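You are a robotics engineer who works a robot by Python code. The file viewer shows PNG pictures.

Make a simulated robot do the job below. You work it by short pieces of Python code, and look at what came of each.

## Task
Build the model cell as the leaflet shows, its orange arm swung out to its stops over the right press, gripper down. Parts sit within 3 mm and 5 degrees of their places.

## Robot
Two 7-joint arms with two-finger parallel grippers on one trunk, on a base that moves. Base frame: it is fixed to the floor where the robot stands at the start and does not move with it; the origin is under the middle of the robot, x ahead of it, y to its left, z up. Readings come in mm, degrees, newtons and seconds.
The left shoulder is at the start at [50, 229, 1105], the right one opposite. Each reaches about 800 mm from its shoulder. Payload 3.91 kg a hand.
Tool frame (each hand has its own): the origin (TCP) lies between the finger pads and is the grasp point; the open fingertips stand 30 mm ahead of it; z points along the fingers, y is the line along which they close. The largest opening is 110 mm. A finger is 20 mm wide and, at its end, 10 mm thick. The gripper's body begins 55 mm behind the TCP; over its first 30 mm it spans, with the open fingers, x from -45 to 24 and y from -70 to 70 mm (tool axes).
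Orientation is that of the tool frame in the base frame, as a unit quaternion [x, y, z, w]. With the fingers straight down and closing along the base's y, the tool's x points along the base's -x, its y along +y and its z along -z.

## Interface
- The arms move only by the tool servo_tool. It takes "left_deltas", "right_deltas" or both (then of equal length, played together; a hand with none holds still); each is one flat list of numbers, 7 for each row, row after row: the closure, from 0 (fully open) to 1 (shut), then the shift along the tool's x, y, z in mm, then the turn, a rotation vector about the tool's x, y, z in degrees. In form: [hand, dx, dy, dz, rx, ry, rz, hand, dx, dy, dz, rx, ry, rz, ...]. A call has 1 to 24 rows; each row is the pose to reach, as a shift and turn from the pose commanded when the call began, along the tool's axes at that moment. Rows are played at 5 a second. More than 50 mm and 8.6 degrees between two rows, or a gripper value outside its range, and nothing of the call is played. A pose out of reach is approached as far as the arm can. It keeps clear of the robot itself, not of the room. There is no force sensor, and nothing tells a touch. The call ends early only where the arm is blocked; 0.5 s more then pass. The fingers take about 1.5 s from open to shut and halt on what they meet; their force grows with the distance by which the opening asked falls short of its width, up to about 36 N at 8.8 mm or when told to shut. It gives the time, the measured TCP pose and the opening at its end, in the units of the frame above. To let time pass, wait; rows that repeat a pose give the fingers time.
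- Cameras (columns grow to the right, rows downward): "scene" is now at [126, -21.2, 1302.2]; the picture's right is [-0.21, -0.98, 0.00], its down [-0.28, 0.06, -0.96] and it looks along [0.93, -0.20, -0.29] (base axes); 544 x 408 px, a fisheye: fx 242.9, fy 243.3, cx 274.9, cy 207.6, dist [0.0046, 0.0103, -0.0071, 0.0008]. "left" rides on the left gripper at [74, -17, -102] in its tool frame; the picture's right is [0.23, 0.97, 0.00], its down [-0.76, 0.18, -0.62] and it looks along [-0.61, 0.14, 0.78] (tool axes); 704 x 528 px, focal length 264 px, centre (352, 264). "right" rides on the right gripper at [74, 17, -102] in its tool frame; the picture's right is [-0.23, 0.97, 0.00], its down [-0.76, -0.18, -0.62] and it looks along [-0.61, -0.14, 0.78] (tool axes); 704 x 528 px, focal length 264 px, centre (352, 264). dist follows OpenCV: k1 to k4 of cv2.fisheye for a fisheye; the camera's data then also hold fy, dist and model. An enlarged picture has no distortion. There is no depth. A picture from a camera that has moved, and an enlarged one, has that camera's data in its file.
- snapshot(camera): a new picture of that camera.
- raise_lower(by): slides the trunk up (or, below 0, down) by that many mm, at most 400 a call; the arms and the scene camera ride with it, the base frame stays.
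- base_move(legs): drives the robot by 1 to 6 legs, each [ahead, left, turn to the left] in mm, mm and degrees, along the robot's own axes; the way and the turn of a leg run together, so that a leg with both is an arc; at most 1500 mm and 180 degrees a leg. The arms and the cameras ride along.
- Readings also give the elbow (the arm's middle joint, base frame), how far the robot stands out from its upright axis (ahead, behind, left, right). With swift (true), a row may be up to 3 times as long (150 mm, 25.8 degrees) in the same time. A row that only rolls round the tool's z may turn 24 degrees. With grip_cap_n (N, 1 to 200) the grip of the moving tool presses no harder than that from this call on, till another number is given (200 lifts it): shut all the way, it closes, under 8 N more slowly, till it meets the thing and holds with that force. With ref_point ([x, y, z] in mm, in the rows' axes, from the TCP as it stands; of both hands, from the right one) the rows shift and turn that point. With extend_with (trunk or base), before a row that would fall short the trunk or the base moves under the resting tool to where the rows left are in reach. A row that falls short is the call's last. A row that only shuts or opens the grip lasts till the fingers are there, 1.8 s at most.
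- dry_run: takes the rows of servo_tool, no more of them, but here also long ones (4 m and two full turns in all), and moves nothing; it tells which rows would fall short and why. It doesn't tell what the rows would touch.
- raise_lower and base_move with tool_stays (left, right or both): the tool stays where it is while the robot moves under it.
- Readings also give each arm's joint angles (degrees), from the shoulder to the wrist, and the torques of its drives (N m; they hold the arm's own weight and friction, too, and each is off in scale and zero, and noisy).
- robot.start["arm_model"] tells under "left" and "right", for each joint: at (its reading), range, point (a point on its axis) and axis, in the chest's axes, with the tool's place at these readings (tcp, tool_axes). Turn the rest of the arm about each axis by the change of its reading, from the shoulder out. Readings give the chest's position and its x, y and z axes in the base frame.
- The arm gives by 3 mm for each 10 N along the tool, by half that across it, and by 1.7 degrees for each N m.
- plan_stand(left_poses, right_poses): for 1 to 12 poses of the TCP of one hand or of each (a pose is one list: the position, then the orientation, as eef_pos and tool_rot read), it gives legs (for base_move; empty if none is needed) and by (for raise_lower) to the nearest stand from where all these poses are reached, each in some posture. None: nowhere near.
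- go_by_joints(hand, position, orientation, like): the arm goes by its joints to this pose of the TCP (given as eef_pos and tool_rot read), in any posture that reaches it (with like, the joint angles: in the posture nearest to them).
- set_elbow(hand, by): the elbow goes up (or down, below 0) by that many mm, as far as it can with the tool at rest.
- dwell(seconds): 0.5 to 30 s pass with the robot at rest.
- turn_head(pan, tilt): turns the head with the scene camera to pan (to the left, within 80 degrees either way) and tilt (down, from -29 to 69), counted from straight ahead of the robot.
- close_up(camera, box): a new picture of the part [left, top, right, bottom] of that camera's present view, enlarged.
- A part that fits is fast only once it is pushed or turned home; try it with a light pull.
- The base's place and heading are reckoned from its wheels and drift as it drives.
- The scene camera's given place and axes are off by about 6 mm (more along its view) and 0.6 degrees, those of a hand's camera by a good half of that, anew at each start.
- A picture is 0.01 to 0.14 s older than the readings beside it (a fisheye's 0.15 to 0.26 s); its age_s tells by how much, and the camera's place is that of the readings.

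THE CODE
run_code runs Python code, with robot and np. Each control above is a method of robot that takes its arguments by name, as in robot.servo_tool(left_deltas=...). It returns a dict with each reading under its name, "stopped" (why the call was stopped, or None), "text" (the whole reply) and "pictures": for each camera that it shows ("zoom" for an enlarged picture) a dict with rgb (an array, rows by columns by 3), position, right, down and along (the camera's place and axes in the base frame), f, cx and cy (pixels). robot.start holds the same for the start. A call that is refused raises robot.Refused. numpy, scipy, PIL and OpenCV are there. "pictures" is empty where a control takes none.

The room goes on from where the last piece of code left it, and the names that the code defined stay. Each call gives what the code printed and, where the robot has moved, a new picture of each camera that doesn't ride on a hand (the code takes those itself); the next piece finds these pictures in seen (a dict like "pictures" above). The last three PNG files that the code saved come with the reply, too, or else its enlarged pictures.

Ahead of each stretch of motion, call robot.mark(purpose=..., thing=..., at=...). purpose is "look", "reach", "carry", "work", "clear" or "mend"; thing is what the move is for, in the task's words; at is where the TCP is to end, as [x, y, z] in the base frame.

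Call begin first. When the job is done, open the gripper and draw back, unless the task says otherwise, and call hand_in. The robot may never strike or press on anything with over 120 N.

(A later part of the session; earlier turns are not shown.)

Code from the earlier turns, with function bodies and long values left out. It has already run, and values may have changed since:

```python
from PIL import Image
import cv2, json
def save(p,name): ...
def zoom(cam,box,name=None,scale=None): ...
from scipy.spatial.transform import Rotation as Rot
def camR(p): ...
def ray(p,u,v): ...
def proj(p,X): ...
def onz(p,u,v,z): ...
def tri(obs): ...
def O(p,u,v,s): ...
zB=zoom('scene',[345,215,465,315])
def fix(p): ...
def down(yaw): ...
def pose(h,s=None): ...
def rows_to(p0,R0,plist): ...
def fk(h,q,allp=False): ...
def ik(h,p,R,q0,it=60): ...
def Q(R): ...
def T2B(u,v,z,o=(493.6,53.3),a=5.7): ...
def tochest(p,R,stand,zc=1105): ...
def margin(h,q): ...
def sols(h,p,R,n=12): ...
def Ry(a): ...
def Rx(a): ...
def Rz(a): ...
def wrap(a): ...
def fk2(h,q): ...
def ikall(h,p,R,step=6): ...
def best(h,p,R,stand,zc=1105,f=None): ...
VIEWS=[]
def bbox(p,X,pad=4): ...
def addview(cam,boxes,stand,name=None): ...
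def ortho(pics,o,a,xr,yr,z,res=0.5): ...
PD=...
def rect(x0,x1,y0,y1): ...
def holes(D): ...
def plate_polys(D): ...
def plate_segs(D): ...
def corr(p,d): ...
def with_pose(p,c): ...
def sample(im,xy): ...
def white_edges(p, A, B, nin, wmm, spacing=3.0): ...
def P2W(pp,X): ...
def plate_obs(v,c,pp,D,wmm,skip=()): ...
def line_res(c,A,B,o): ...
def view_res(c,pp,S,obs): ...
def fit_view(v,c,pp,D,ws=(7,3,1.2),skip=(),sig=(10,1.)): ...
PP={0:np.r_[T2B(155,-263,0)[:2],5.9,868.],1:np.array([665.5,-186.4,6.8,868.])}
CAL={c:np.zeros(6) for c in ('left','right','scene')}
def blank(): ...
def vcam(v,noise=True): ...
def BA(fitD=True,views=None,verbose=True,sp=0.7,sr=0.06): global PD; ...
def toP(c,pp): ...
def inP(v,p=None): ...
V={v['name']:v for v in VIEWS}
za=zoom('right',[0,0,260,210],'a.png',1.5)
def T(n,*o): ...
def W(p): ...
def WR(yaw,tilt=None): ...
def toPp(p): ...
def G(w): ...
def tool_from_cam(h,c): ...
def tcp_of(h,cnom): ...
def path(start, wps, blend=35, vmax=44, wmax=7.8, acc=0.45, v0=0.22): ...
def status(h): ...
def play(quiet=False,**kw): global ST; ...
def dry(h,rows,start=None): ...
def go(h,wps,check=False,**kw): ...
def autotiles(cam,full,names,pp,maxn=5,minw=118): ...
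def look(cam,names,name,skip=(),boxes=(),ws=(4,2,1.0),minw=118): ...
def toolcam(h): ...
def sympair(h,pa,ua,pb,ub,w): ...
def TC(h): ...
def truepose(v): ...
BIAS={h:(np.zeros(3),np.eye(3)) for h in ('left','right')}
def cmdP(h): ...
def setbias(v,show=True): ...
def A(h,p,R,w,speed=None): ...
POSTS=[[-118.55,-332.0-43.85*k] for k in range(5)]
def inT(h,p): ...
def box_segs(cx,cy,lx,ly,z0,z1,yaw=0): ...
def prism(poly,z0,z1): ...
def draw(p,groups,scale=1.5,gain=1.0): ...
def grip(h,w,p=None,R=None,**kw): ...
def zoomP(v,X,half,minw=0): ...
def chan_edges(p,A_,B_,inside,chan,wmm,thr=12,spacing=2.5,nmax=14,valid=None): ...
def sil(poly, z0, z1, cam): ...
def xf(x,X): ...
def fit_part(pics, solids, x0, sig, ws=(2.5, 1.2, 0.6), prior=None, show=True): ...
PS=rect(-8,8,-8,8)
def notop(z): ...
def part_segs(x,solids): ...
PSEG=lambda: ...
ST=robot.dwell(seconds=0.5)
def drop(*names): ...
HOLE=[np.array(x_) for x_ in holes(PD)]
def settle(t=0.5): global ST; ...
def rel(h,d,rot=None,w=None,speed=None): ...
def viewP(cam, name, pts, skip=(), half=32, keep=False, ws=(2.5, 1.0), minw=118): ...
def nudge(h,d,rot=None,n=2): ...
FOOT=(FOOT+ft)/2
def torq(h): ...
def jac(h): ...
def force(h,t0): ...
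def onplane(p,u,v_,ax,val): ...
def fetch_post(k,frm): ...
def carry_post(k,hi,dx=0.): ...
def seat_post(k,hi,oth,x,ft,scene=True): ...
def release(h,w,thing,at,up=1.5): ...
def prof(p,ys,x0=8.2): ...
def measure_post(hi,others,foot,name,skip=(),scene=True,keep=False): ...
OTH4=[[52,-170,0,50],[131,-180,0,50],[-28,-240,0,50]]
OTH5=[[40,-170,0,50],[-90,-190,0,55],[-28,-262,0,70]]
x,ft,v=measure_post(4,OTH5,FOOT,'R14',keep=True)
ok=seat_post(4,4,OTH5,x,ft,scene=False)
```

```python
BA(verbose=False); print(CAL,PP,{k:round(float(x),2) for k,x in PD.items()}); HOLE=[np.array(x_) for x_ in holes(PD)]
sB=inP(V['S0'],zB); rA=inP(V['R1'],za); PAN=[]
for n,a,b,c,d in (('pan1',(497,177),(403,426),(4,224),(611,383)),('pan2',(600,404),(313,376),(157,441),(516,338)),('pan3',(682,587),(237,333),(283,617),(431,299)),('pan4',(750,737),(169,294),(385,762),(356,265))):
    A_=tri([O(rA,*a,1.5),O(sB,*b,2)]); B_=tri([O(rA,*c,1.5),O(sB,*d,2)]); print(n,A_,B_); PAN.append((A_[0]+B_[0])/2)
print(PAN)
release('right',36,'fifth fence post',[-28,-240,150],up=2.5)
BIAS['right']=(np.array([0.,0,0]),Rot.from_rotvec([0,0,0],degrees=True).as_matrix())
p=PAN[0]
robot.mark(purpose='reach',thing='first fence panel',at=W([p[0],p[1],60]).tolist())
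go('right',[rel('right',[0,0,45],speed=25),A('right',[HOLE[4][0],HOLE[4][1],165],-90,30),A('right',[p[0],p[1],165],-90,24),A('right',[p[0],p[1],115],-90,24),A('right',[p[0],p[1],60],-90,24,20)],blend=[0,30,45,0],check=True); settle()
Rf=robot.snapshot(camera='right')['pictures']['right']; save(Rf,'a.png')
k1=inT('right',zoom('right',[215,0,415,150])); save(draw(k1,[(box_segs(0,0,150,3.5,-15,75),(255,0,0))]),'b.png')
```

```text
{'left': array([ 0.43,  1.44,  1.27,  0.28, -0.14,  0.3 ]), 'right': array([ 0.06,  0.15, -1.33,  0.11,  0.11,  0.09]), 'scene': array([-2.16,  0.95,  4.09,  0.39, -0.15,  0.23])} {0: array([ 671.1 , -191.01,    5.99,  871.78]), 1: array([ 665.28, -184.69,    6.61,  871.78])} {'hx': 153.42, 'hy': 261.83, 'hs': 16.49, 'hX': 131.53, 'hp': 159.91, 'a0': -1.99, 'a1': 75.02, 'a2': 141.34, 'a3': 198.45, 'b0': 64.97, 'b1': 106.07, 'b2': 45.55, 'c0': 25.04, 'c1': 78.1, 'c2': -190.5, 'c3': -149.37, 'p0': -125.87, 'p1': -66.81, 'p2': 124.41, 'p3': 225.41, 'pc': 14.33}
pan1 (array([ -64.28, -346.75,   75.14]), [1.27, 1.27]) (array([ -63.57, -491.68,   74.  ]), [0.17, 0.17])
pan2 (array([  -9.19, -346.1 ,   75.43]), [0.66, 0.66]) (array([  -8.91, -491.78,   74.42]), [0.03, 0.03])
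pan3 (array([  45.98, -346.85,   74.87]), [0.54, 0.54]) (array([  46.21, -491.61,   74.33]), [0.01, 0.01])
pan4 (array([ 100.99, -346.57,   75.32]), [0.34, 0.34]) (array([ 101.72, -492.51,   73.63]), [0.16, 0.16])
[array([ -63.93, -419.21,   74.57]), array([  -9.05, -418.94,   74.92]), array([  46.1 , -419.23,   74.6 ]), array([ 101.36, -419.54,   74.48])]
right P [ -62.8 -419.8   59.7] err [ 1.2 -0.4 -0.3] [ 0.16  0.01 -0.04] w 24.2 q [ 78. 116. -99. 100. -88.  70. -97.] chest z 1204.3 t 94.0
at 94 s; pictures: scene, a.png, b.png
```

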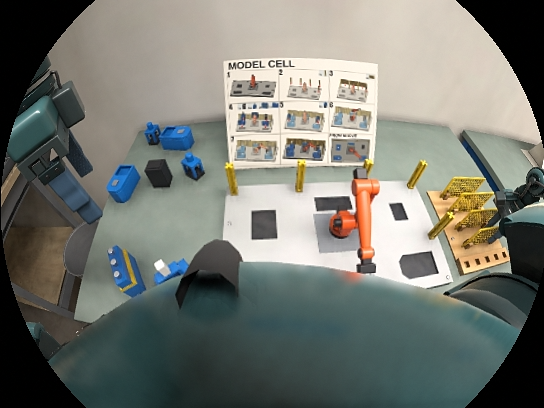

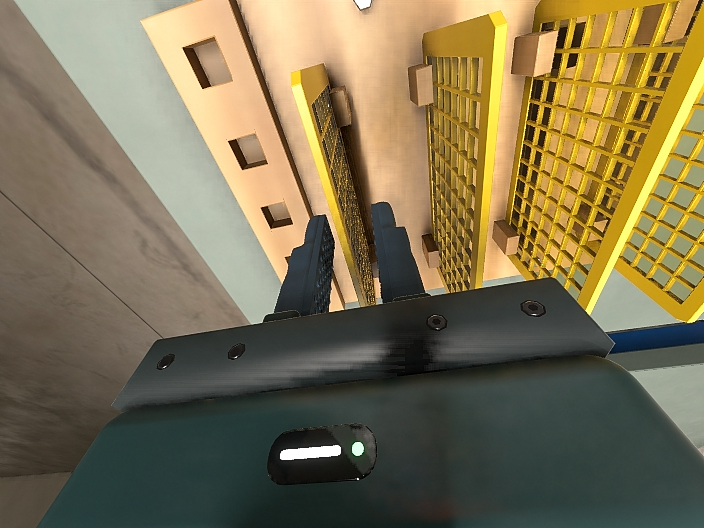

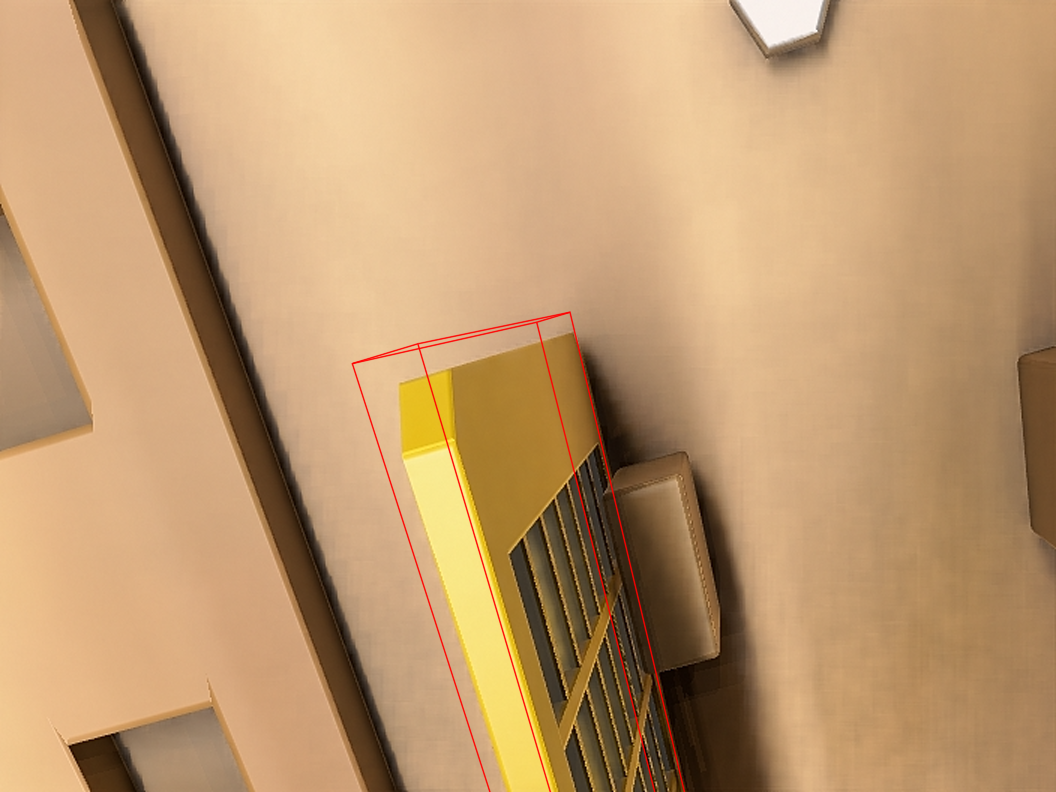

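```python
def carry_panel(k,tgt,dx=0.,dy=0.,yaw=-90,via=True):
    play(right=[rel('right',[dx,dy,0],w=0)],quiet=True); status('right')
    assert 1<ST['right_width']<5
    robot.mark(purpose='carry',thing='fence panel %d to its posts'%(k+1),at=W([tgt[0],tgt[1],80]).tolist())
    p=PAN[k]; up=rel('right',[0,0,30],speed=16); BIAS['right']=(np.array([0.,0,0]),Rot.from_rotvec([.1,0,0],degrees=True).as_matrix())
    vi=[A('right',[131,-190,205],-90,0)] if via else []
    wps=[up,A('right',[p[0],p[1],205],-90,0)]+vi+[A('right',[tgt[0],tgt[1],205],yaw,0),A('right',[tgt[0],tgt[1],179],yaw,0,14)]
    go('right',wps,blend=[0,25]+([100] if via else [])+[13],check=True); settle()
carry_panel(0,(HOLE[0]+HOLE[1])/2,.5,-.5)
v=viewP('right','R15',[[131,240,60,45],[36,170,0,55],[-90,185,0,60],[100,240,0,60],[86,20,0,55]],keep=True); print(truepose(v))
sv=viewP('scene','R15s',[[131,240,95,35],[131,80,95,35],[36,170,0,55],[86,20,0,55],[100,240,0,60]])
save(v['full'],'a.png'); save(np.hstack([inP(sv,sv['tiles'][0])['rgb'],sv['tiles'][1]['rgb']]),'b.png'); save(draw(v['tiles'][0],[]),'c.png')
```

```text
right P [ -62.9 -418.7   59. ] err [ 0.4  1.1 -1. ] [ 0.16  0.01 -0.04] w 2.4 q [ 78. 116. -99. 100. -88.  70. -97.] chest z 1204.3 t 95.2
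right P [131.3 160.7 178.3] err [-0.3  0.7 -0.7] [0.01 0.09 0.04] w 2.4 q [ 88.  24. -81.  89. -92.  98. -15.] chest z 1206.9 t 100.0
R15 dn [ 0.67 -0.29 -0.43 -0.04  0.05  0.08] 139 0.06 ['h1', 'out', 'pl', 'portal']
(array([131.76, 161.04, 179.25]), array([[-0.,  1.,  0.],
       [ 1.,  0., -0.],
       [-0.,  0., -1.]]))
R15s dn [-0.02 -0.39  0.29 -0.05 -0.02 -0.03] 182 0.07 ['back', 'h1', 'out', 'portal']
at 101 s; pictures: scene, a.png, b.png, c.png
```

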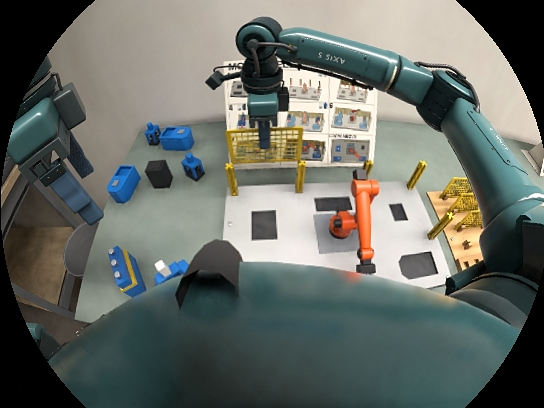

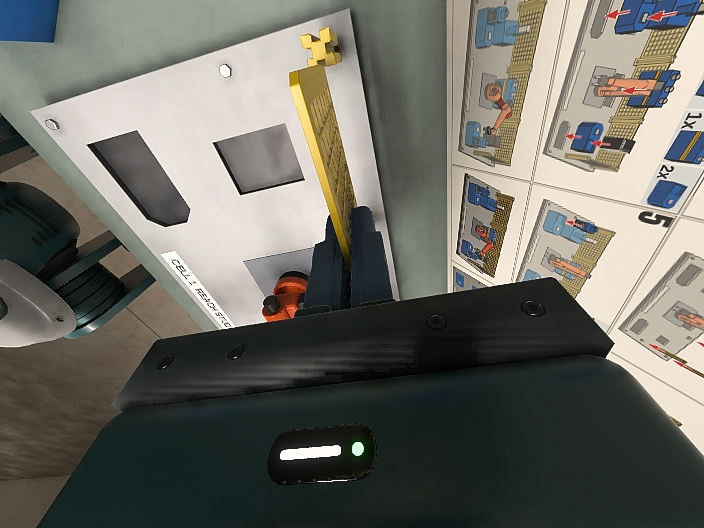

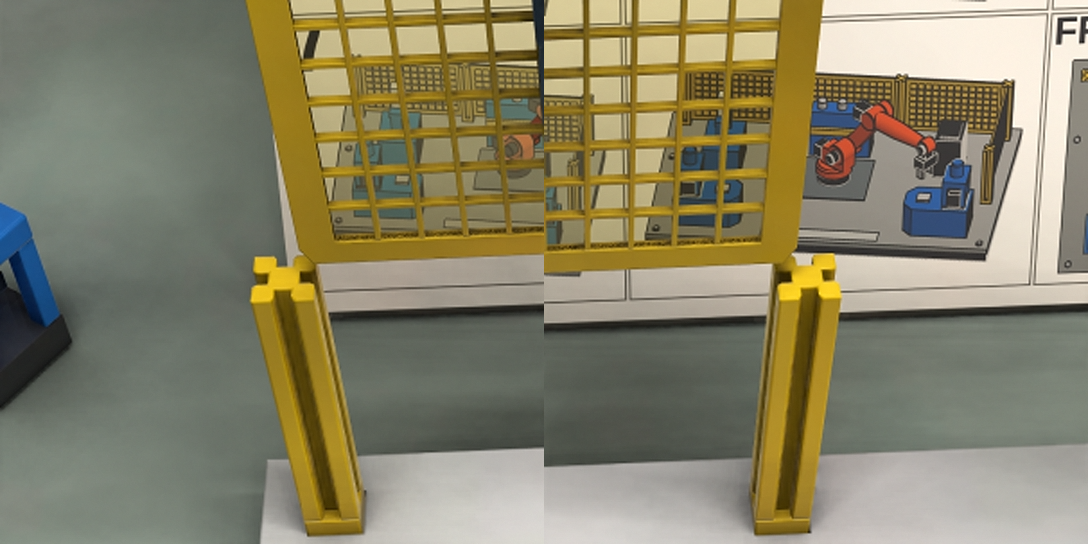

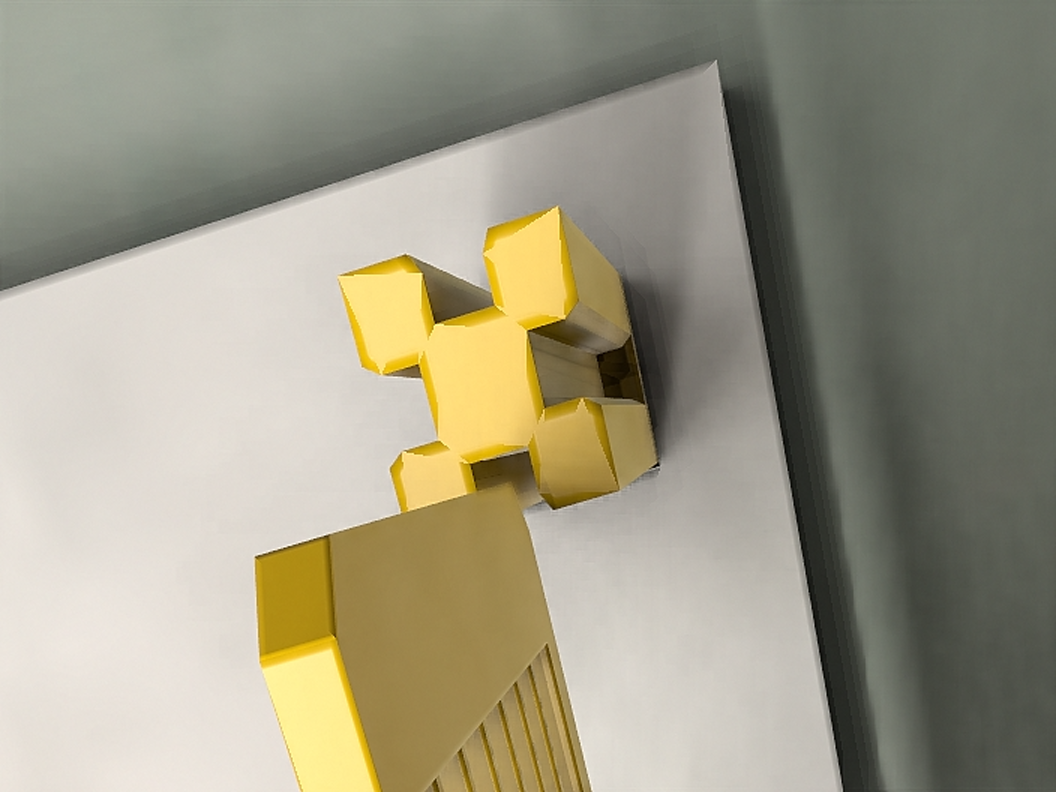

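```python
tp,tR=truepose(v); print(tp,Rot.from_matrix(tR@down(-90).T).as_rotvec(degrees=True))
a=inP(sv,sv['tiles'][0]); b=inP(sv,sv['tiles'][1]); c=inP(v,v['tiles'][0])
Xf=tp[0]-.3-1.5
print('left end',onplane(a,297,246,0,Xf),onplane(a,247,0,0,Xf),'bottom',onplane(a,317,264,0,Xf),onplane(a,540,256,0,Xf))
print('right end',onplane(b,798-544,246,0,Xf),onplane(b,821-544,0,0,Xf),'bottom',onplane(b,780-544,263,0,Xf),onplane(b,3,270,0,Xf))
T('post1 top',O(c,481,386,1.5),O(a,283,279,1))
for n,u in dict(c1=(338,275),c2=(559,206),c3=(619,491),slotL=(472,470),slotR=(533,460),floor=(500,457)).items(): print(n,onz(c,u[0]/1.5,u[1]/1.5,95.2))
print('panel top',[onz(c,u[0]/1.5,u[1]/1.5,tp[2]+15.3) for u in ((260,662),(336,636))],'bottom +y corner',onz(c,513/1.5,483/1.5,tp[2]-71.5))
for hi,p in ((0,a),(1,b)):
    x=fit_part([p]+([c] if hi==0 else []),[(PS,17,110,'yellow',lambda s:s[0][2]!=s[1][2])],[*HOLE[hi],-14.8,0,0,0,0],[.25,.25,.1,1,1,1]); print('top',xf(x,[0,0,110]))
print('post2 top',onz(b,809-544,276,95.2),'post1 top',onz(a,283,279,95.2))
```

```text
[131.76 161.04 179.25] [-0.03 -0.01  0.  ]
left end [129.96 234.79 108.64] [129.96 234.36 182.88] bottom [129.96 230.72 102.2 ] [129.96 174.02 101.88]
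right end [129.96  83.85 108.45] [129.96  84.93 182.52] bottom [129.96  88.   102.82] [129.96 147.7  103.62]
post1 top [131.5 240.3  95.9] [0.14, 0.14]
c1 [123.57 248.22  95.2 ]
c2 [139.61 248.17  95.2 ]
c3 [139.52 232.13  95.2 ]
slotL [129.37 235.76  95.2 ]
slotR [133.88 235.3   95.2 ]
floor [131.59 236.01  95.2 ]
panel top [array([130.65, 231.88, 194.55]), array([133.57, 231.99, 194.55])] bottom +y corner [133.19 234.4  107.75]
part [131.68 240.17 -14.8    0.01  -0.04   0.38   0.  ] sd [0.11 0.06 0.1  0.05 0.09 0.24] [(13, -0.06), (14, -0.0), (14, -0.05), (13, 0.01)]
top [131.6  240.15  95.2 ]
part [131.61  80.31 -14.8    0.01   0.04   0.04   0.  ] sd [0.25 0.09 0.1  0.2  0.89 0.34] [(14, -0.01), (13, 0.01)]
top [131.69  80.3   95.2 ]
post2 top [132.68  79.54  95.2 ] post1 top [132.25 240.6   95.2 ]
at 101 s; pictures: none, as the robot has not moved
```

```python
def bay_pics(i,j,name,pts,z=95):
    v=viewP('right',name,[[*HOLE[i],z,30]]+pts); tp,tR=truepose(v); print('tcp',tp,Rot.from_matrix(tR@down(np.round(np.degrees(np.arctan2(-tR[1,0],-tR[0,0]))/90)*90).T).as_rotvec(degrees=True))
    sv=viewP('scene',name+'s',[[*HOLE[i],z,35],[*HOLE[j],z,35]]+pts)
    save(np.hstack([cv2.resize(v['tiles'][0]['rgb'],(725,544)),sv['tiles'][0]['rgb'],sv['tiles'][1]['rgb']]),'a.png'); return v,sv
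PT1=[[36,170,0,55],[-90,185,0,60],[100,240,0,60],[86,20,0,55]]
t0=torq('right')
go('right',[rel('right',[-.1,.5,-4],speed=5),rel('right',[-.1,.5,-15.5],speed=4)],blend=0); settle()
v,sv=bay_pics(0,1,'Rx',PT1); print(force('right',t0))
```

```text
right P [133.2 160.  163.8] err [ 1.8 -0.2  0.3] [0.01 0.09 0.04] w 2.4 q [ 87.  24. -82.  89. -93.  97. -16.] chest z 1206.9 t 101.6
Rx dn [-0.73 -0.3   0.46 -0.05  0.07  0.  ] 121 0.04 ['out', 'pl', 'portal']
tcp [132.08 161.3  164.26] [-0.05 -0.03  0.01]
Rxs dn [ 0.16 -0.36  0.17 -0.04 -0.03 -0.02] 182 0.07 ['back', 'h1', 'out', 'portal']
[-0.08 -0.85  0.15]
at 102 s; pictures: scene, a.png
```

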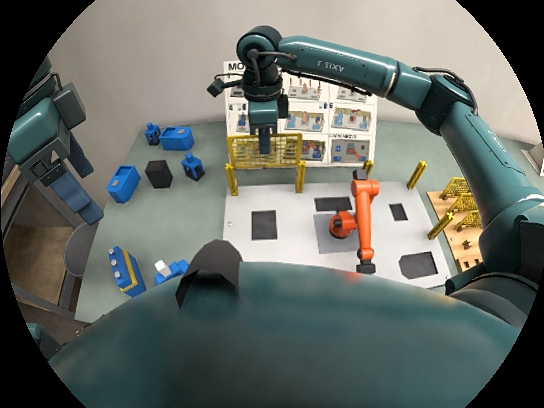

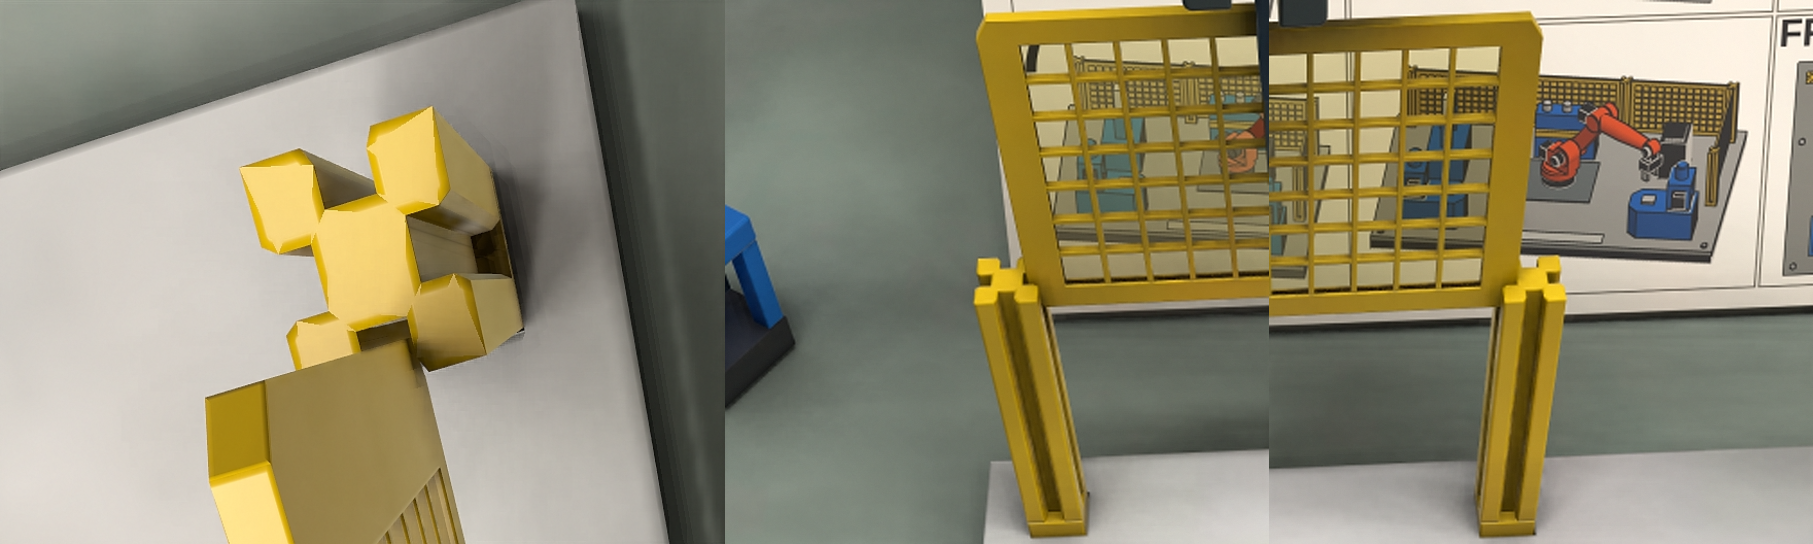

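```python
robot.mark(purpose='work',thing='slide the first fence panel down its slots',at=W([131.5,160,81]).tolist())
go('right',[rel('right',[-.3,.2,-72],speed=16),rel('right',[-.3,.2,-85],speed=5)],blend=0); settle()
v,sv=bay_pics(0,1,'Rx',PT1,z=55); print(force('right',t0))
```

```text
right P [130.5 160.2  80.9] err [-0.6 -0.4  2.4] [-0.3  -0.09 -0.04] w 2.4 q [  79.   23.  -87.   88. -100.   89.  -16.] chest z 1206.5 t 104.0
Rx dn [ 0.35  0.21  0.64 -0.08  0.05  0.01] 108 0.06 ['out', 'pl', 'portal']
tcp [130.88 161.39  82.36] [-0.46 -0.06 -0.03]
Rxs dn [ 0.03 -0.14  0.33 -0.02 -0.02 -0.  ] 166 0.06 ['back', 'out', 'portal']
[-0.48  0.98 -5.63]
at 105 s; pictures: scene, a.png
```

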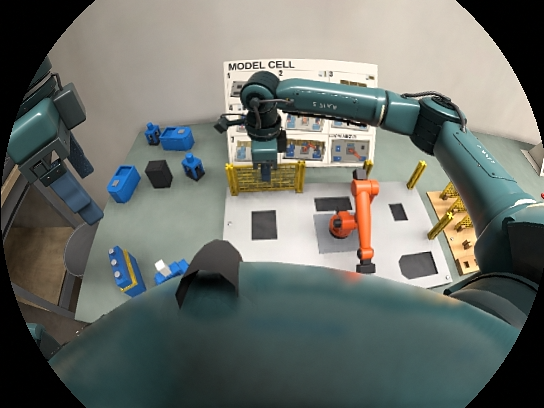

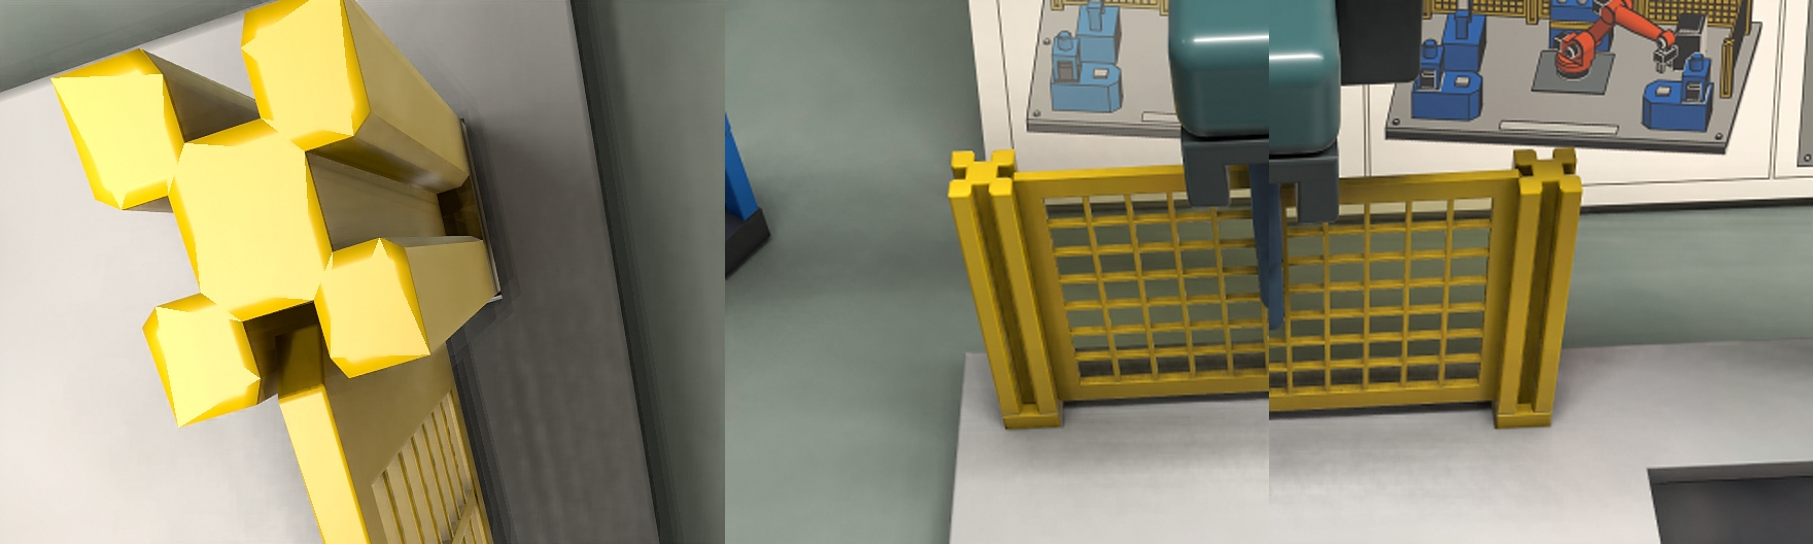

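```python
a=inP(sv,sv['tiles'][0]); b=inP(sv,sv['tiles'][1])
print('bottom',onplane(a,1150-725,401,0,130),onplane(b,1400-1269,405,0,130),'top',onplane(a,1100-725,178,0,130),onplane(b,1430-1269,180,0,130))
gz=zoomP(sv,[100,160,170],90)
m1=inP(V['R1'],V['R1']['tiles'][5]); m2=inP(V['L1'],V['L1']['tiles'][3]); L1p=inP(V['L1'])
tp,tR=truepose(v)
def tbox(x0,x1,y0,y1,z0,z1,tp=None,tR=None):
    S=prism(rect(x0,x1,y0,y1),z0,z1); return S if tp is None else (S.reshape(-1,3)@tR.T+tp).reshape(-1,2,3)
save(draw(gz,[(tbox(-45,24,-70,70,-85,-55,tp,tR),(255,0,0))],1.6,1.4),'a.png'); save(m1['rgb'],'b.png')
```

```text
bottom [130.   205.8    2.08] [130.   115.97   4.84] top [130.   210.16  93.65] [130.   110.77  95.64]
at 105 s; pictures: a.png, b.png
```

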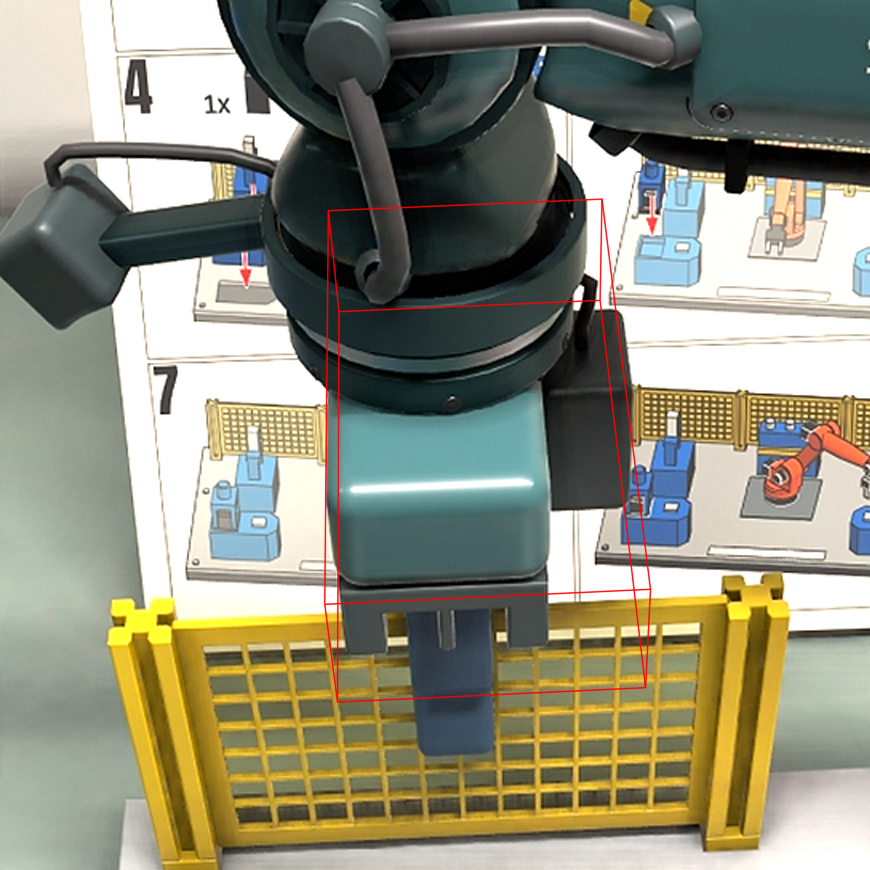

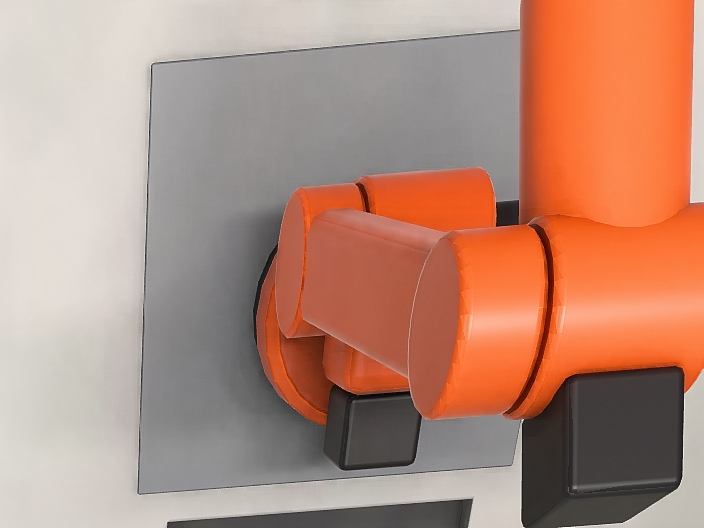

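```python
def fetch_panel(k,frm,dx=0.):
    BIAS['right']=(np.array([0.,0,0]),np.eye(3)); p=PAN[k]+[dx,-.6,0]
    robot.mark(purpose='reach',thing='fence panel %d'%(k+1),at=W([p[0],p[1],60]).tolist())
    via=[A('right',[131,-170,170],-90,24)] if frm[1]>-100 else []
    go('right',[rel('right',[0,0,45],speed=25),A('right',[frm[0],frm[1],170],-90,24)]+via+[A('right',[p[0],p[1],170],-90,24),A('right',[p[0],p[1],115],-90,24),A('right',[p[0],p[1],60],-90,24,20)],blend=[0,35]+([100] if via else [])+[45,0],check=True)
    k1=inT('right',zoom('right',[215,0,435,330])); save(draw(k1,[(box_segs(0,0,150,3,-15,75),(255,0,0))],1.3),'a.png')
release('right',24,'first fence panel',[131,160,170],up=2)
fetch_panel(1,(131.5,160))
```

```text
right P [ -10.  -421.5   60.1] err [-0.8 -2.   0.1] [-0.01  0.16 -0.12] w 24.0 q [ 80. 106. -99.  92. -88.  71. -96.] chest z 1208.7 t 110.2
at 110 s; pictures: scene, a.png
```

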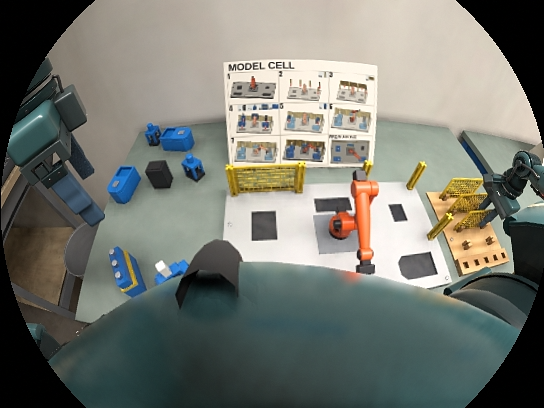

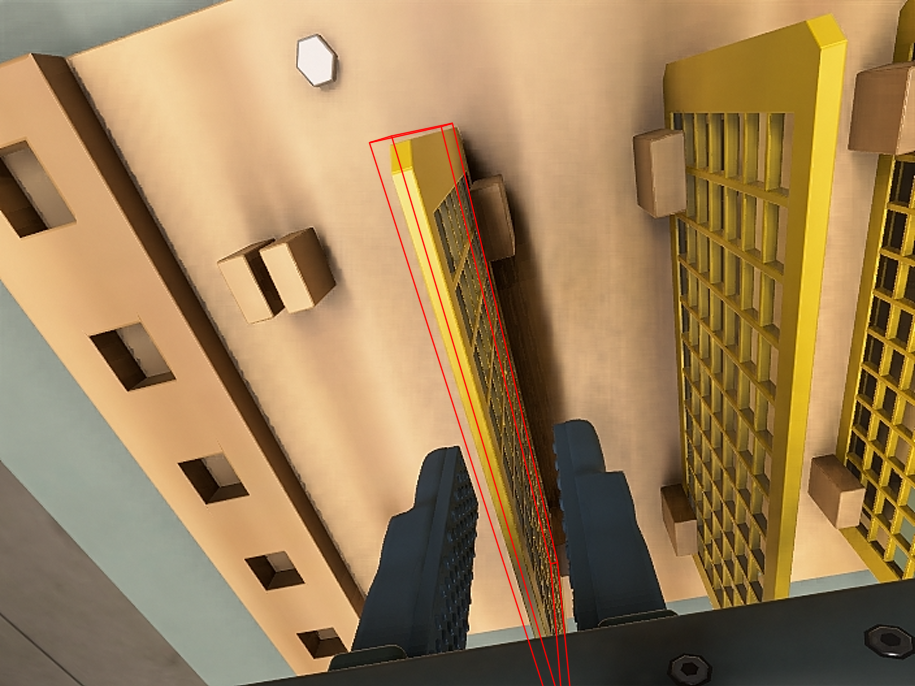

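```python
carry_panel(1,(HOLE[1]+HOLE[2])/2,1.3,0)
def panel_in_tool(p):
    # near end and faces of the held panel, in the tool frame
    t=inT('right',p); x=fit_part([t],[(rect(-75.15,75.15,-1.5,1.5),-13.3,76.7,'yellow')],[-1,0,0,0,0,0,0],[3,.25,1,.15,.4,.15],ws=(2.5,1.2,.6)); return x
def measure_bay(i,j,name,pts,yaw=-90):
    v=viewP('right',name,[[*HOLE[i],100,28]]+pts,keep=True); tp,tR=truepose(v); rot=Rot.from_matrix(tR@down(yaw).T).as_rotvec(degrees=True); print('tcp',tp,rot)
    sv=viewP('scene',name+'s',[[*HOLE[i],80,40],[*HOLE[j],80,40]]+pts)
    c=inP(v,v['tiles'][0]); a=inP(sv,sv['tiles'][0]); b=inP(sv,sv['tiles'][1])
    xt=panel_in_tool(zoom('right',[265,40,385,130]))
    S=(part_segs(xt,[(rect(-75.15,75.15,-1.5,1.5),-13.3,76.7)]).reshape(-1,3)@tR.T+tp).reshape(-1,2,3)
    ends=[tR@xf(xt,[s*75.15,0,76.7])+tp for s in (1,-1)]; print('ends',ends,'centre',(ends[0]+ends[1])/2,'bay',(HOLE[i]+HOLE[j])/2)
    top=[]
    for k in (i,j): 
        top+=list(prism(np.array(PS)+HOLE[k],95.2,95.2))+list(prism(np.array(rect(-4,4,-4,4))+HOLE[k],95.2,95.2))
    save(np.hstack([cv2.resize(draw(c,[(S,(255,0,0)),(top,(0,0,255))],1.),(725,544))]+[draw(p,[(S,(255,0,0)),(top,(0,0,255))],1.) for p in (a,b)]),'a.png')
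    return v,sv,ends,rot
PT2=[[36,170,0,55],[86,20,0,55],[-90,160,0,60],[131,60,0,50],[52,-170,0,50]]
v,sv,ends,rot=measure_bay(1,2,'R16',PT2)
```

```text
right P [  -8.3 -417.4   60.4] err [-0.8  2.   0.4] [ 0.    0.   -0.12] w 2.2 q [ 80. 106. -99.  92. -88.  71. -95.] chest z 1208.7 t 110.9
right P [132.2  -0.7 178.3] err [ 0.8 -0.6 -0.7] [ 0.1   0.01 -0.12] w 2.2 q [ 84.  50. -75. 103. -92. 100. -28.] chest z 1204.8 t 114.9
R16 dn [ 0.97 -0.43 -0.04 -0.05 -0.01 -0.02] 75 0.07 ['back', 'cab', 'h2', 'h5', 'out', 'pl']
tcp [132.45  -0.18 179.83] [ 0.14 -0.03 -0.03]
R16s dn [-0.57  0.13  0.55  0.    0.05  0.01] 253 0.05 ['back', 'cab', 'h2', 'out', 'portal']
part [-1.9  -0.09  0.08  0.1  -0.04 -0.04  0.  ] sd [0.07 0.17 0.82 0.09 0.22 0.13] [(2, 0.24), (6, -0.01), (3, -0.0)]
ends [array([132.25,  73.2 , 103.18]), array([132.27, -77.1 , 102.92])] centre [132.26  -1.95 103.05] bay [131.53   0.  ]
at 115 s; pictures: scene, a.png
```

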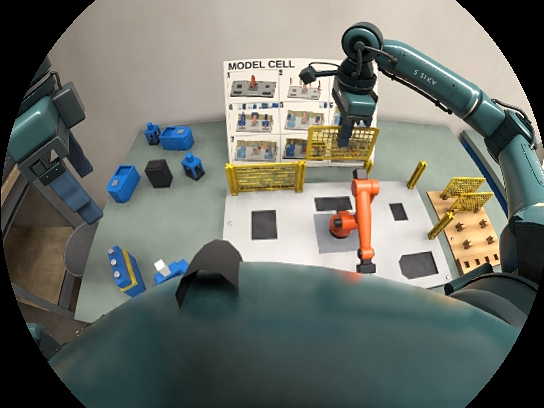

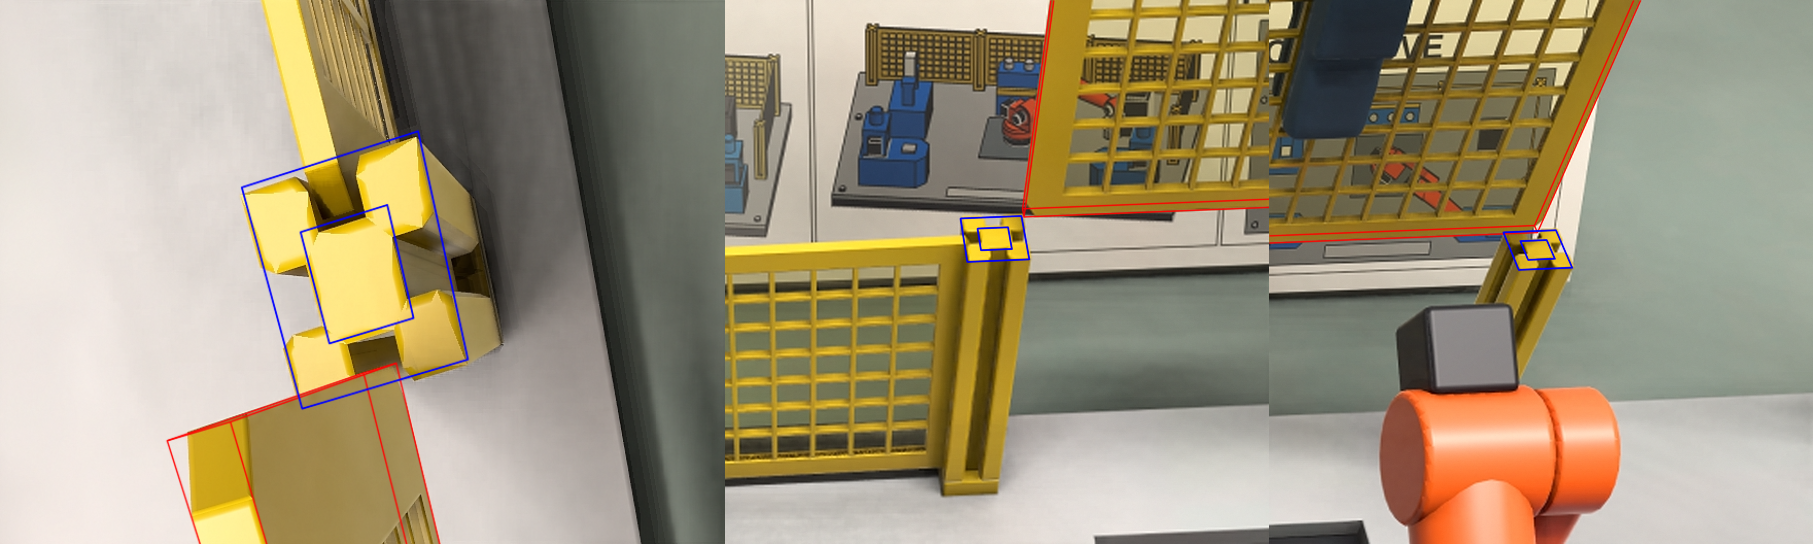

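```python
def seat_panel(k,i,j,ends,pts,rot=None):
    c=(ends[0]+ends[1])/2; e=(HOLE[i]+HOLE[j])/2-c[:2]; e=np.sign(e)*np.maximum(np.abs(e)-.25,0); t0=torq('right'); z0=c[2]
    tz0=truepose(VIEWS[-1])[0][2]
    go('right',[rel('right',[*e,98-z0],rot,speed=4),rel('right',[*e,87-z0],rot,speed=4)],blend=0)
    v,sv=bay_pics(i,j,'Rx',pts); F=force('right',t0); zb=z0+truepose(v)[0][2]-tz0; print('entered',zb,F)
    if zb>90 or F[2]<-5: print('NOT IN'); return False
    Image.open('a.png').save('b.png')
    robot.mark(purpose='work',thing='slide fence panel %d down its slots'%(k+1),at=W([*((HOLE[i]+HOLE[j])/2),81]).tolist())
    go('right',[rel('right',[0,0,15-87],speed=16),rel('right',[0,0,2.2-87],speed=5)],blend=0)
    v,sv=bay_pics(i,j,'Rx',pts,z=55); F=force('right',t0); zb=z0+truepose(v)[0][2]-tz0; print('down',zb,F); return zb<7
ok=seat_panel(1,1,2,ends,PT2); print(ok)
```

```text
right P [131.4   0.5 164.2] err [ 0.5 -1.2  1.3] [ 0.09  0.17 -0.12] w 2.2 q [ 82.  50. -76. 104. -93.  99. -28.] chest z 1204.8 t 116.8
Rx dn [ 0.97 -0.18 -0.    0.07 -0.02 -0.04] 56 0.05 ['back', 'cab', 'pl']
tcp [131.9    1.54 164.39] [ 0.11 -0.01 -0.03]
Rxs dn [-0.65  0.66  0.45  0.05  0.04  0.01] 240 0.06 ['back', 'cab', 'h2', 'out', 'portal']
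entered 87.61124459066548 [-1.03 -1.04 -0.85]
right P [131.6   1.1  81.4] err [ 0.6 -0.6  3.3] [ 0.18 -0.06 -0.12] w 2.2 q [  75.   50.  -82.  103. -100.   89.  -29.] chest z 1205.1 t 118.6
Rx dn [ 1.14  0.29 -0.26 -0.01  0.06 -0.08] 48 0.04 ['back']
tcp [130.88   1.85  82.96] [ 0.11 -0.15 -0.06]
Rxs dn [-0.62  0.17  1.23  0.01  0.05  0.01] 253 0.06 ['back', 'cab', 'h2', 'out', 'portal']
down 6.171921433598527 [-1.45 -0.35 -6.66]
True
at 119 s; pictures: scene, b.png, a.png
```

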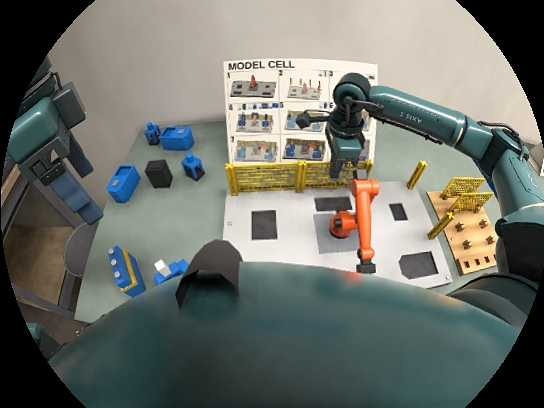

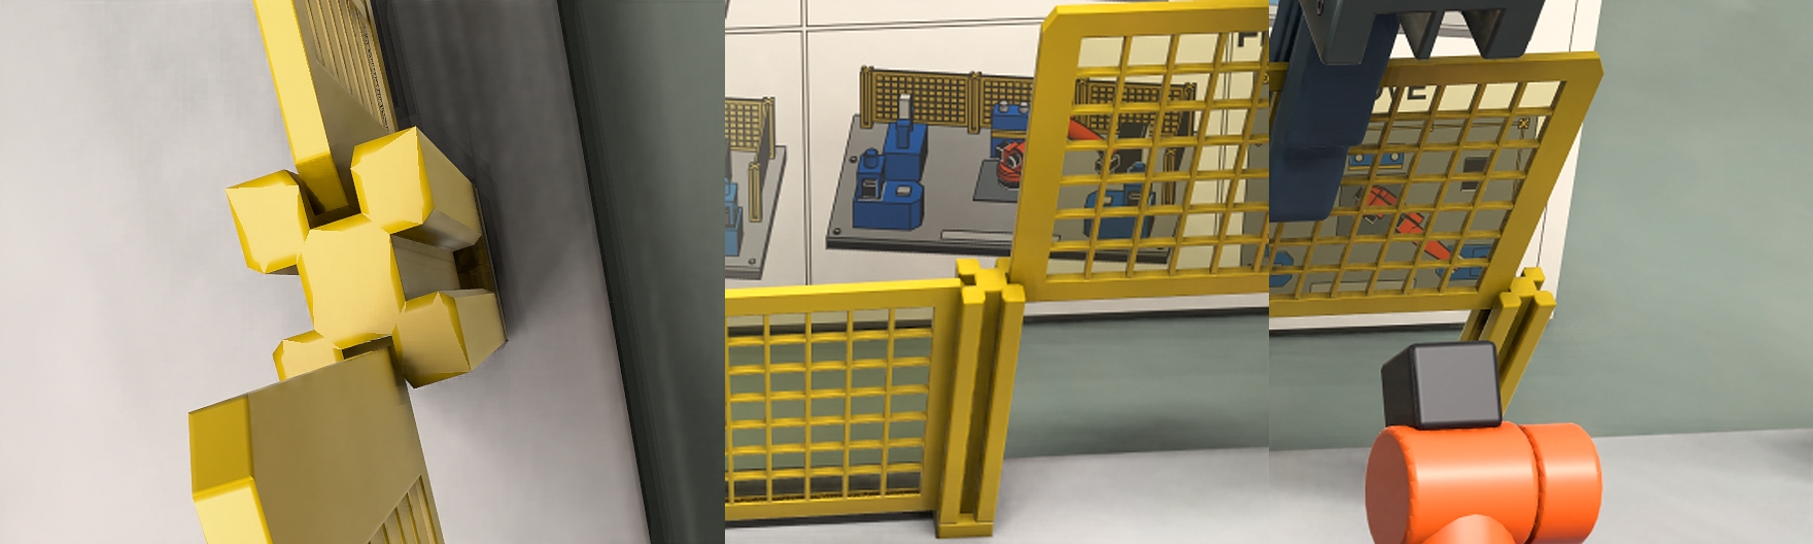

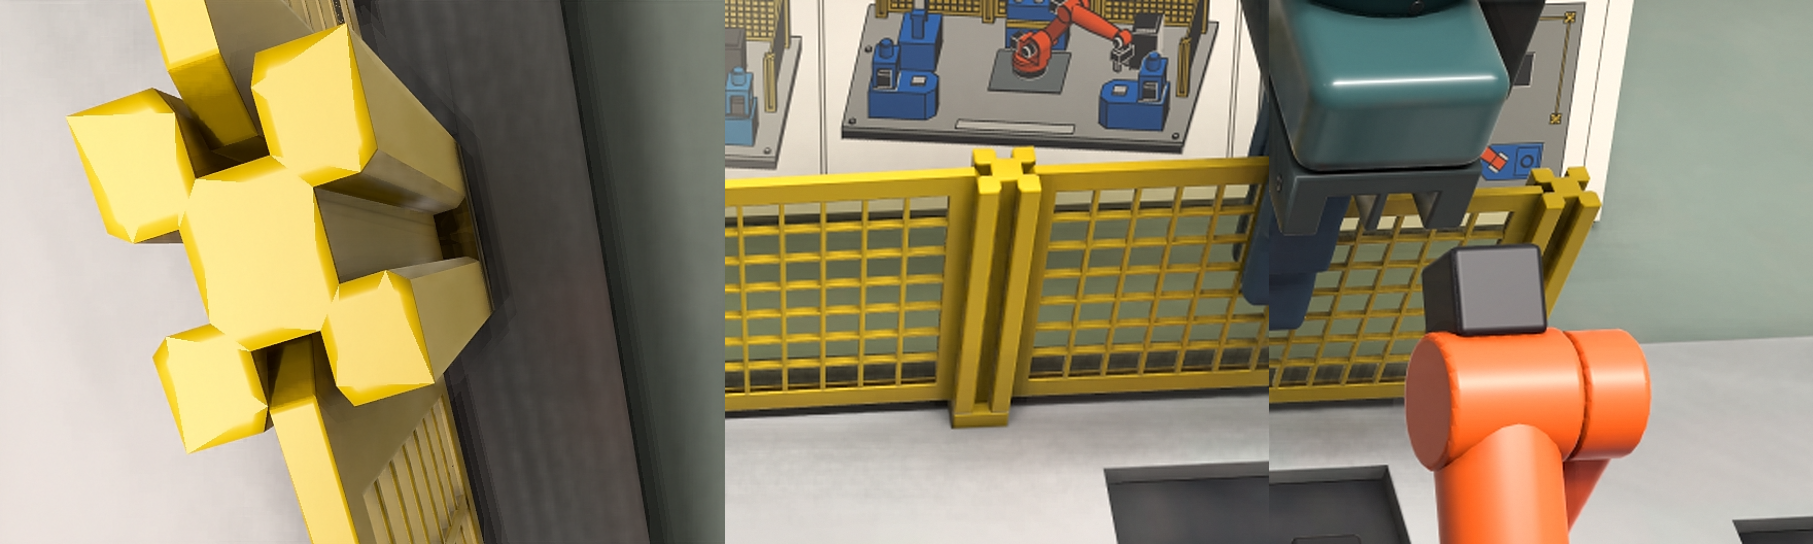

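```python
release('right',24,'second fence panel',[131,0,170],up=2.5)
fetch_panel(2,(131.5,1.5),dx=1.0)
```

```text
right P [  47.6 -420.3   60.4] err [ 0.5 -0.4  0.4] [ 0.    0.   -0.12] w 24.1 q [ 68.  97. -86.  82. -85.  73. -96.] chest z 1204.3 t 123.6
at 124 s; pictures: scene, a.png
```

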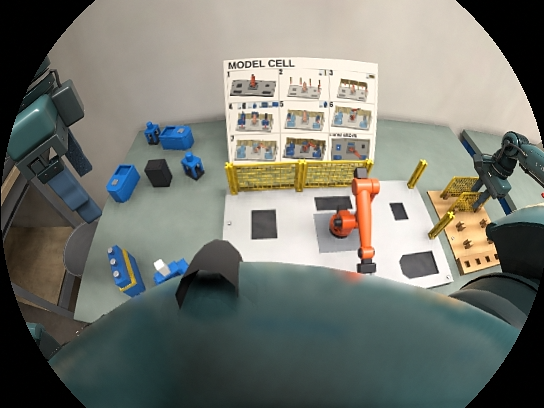

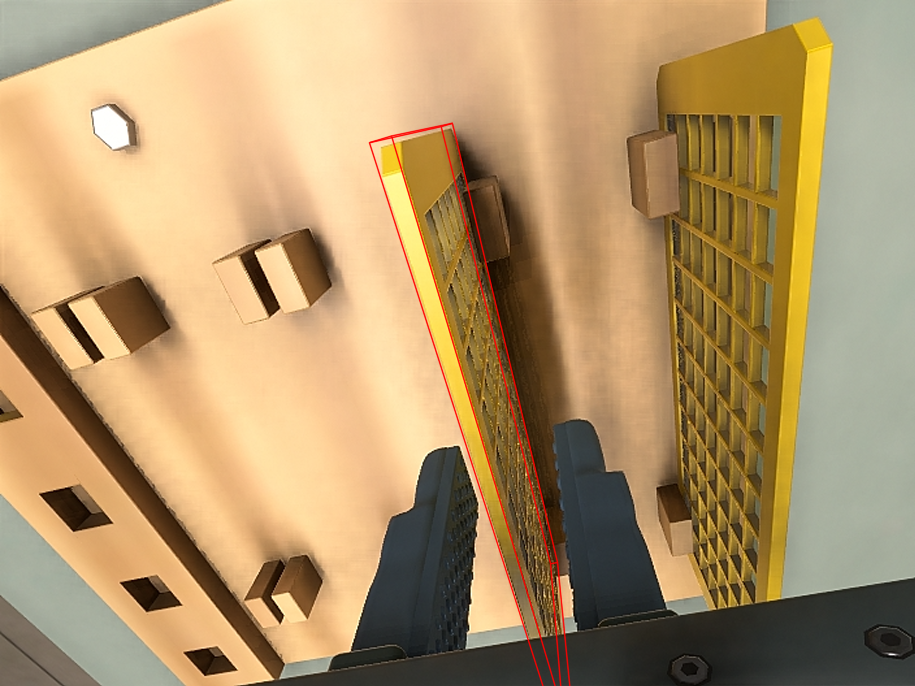

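```python
carry_panel(2,(HOLE[2]+HOLE[3])/2+[-.3,1.2],0,0,via=False)
PT3=[[52,-170,0,50],[86,-10,0,55],[-90,-170,0,60],[131,-110,0,50]]
v,sv,ends,rot=measure_bay(2,3,'R17',PT3)
```

```text
right P [  47.5 -420.3   60.3] err [ 0.4 -0.4  0.3] [ 0.    0.   -0.12] w 2.2 q [ 68.  97. -86.  82. -85.  73. -96.] chest z 1204.2 t 124.3
right P [ 131.5 -159.5  179. ] err [ 0.4 -0.8  0. ] [ 0.1   0.01 -0.12] w 2.2 q [ 80.  72. -71. 102. -91. 100. -51.] chest z 1206.9 t 127.5
R17 dn [-0.26  0.44  1.32  0.    0.03  0.04] 130 0.04 ['cab', 'out', 'pr']
tcp [ 130.9  -157.86  180.51] [ 0.05 -0.05  0.  ]
R17s dn [-0.32 -0.51  0.27 -0.05  0.01  0.02] 281 0.06 ['back', 'cab', 'out', 'pr']
part [-0.9  -0.01  0.39  0.13  0.65  0.02  0.  ] sd [0.07 0.17 0.82 0.09 0.15 0.13] [(2, 0.24), (12, -0.02), (2, 0.04)]
ends [array([130.81, -82.67, 104.35]), array([ 130.77, -232.96,  102.5 ])] centre [ 130.79 -157.81  103.42] bay [ 131.53 -159.91]
at 128 s; pictures: scene, a.png
```

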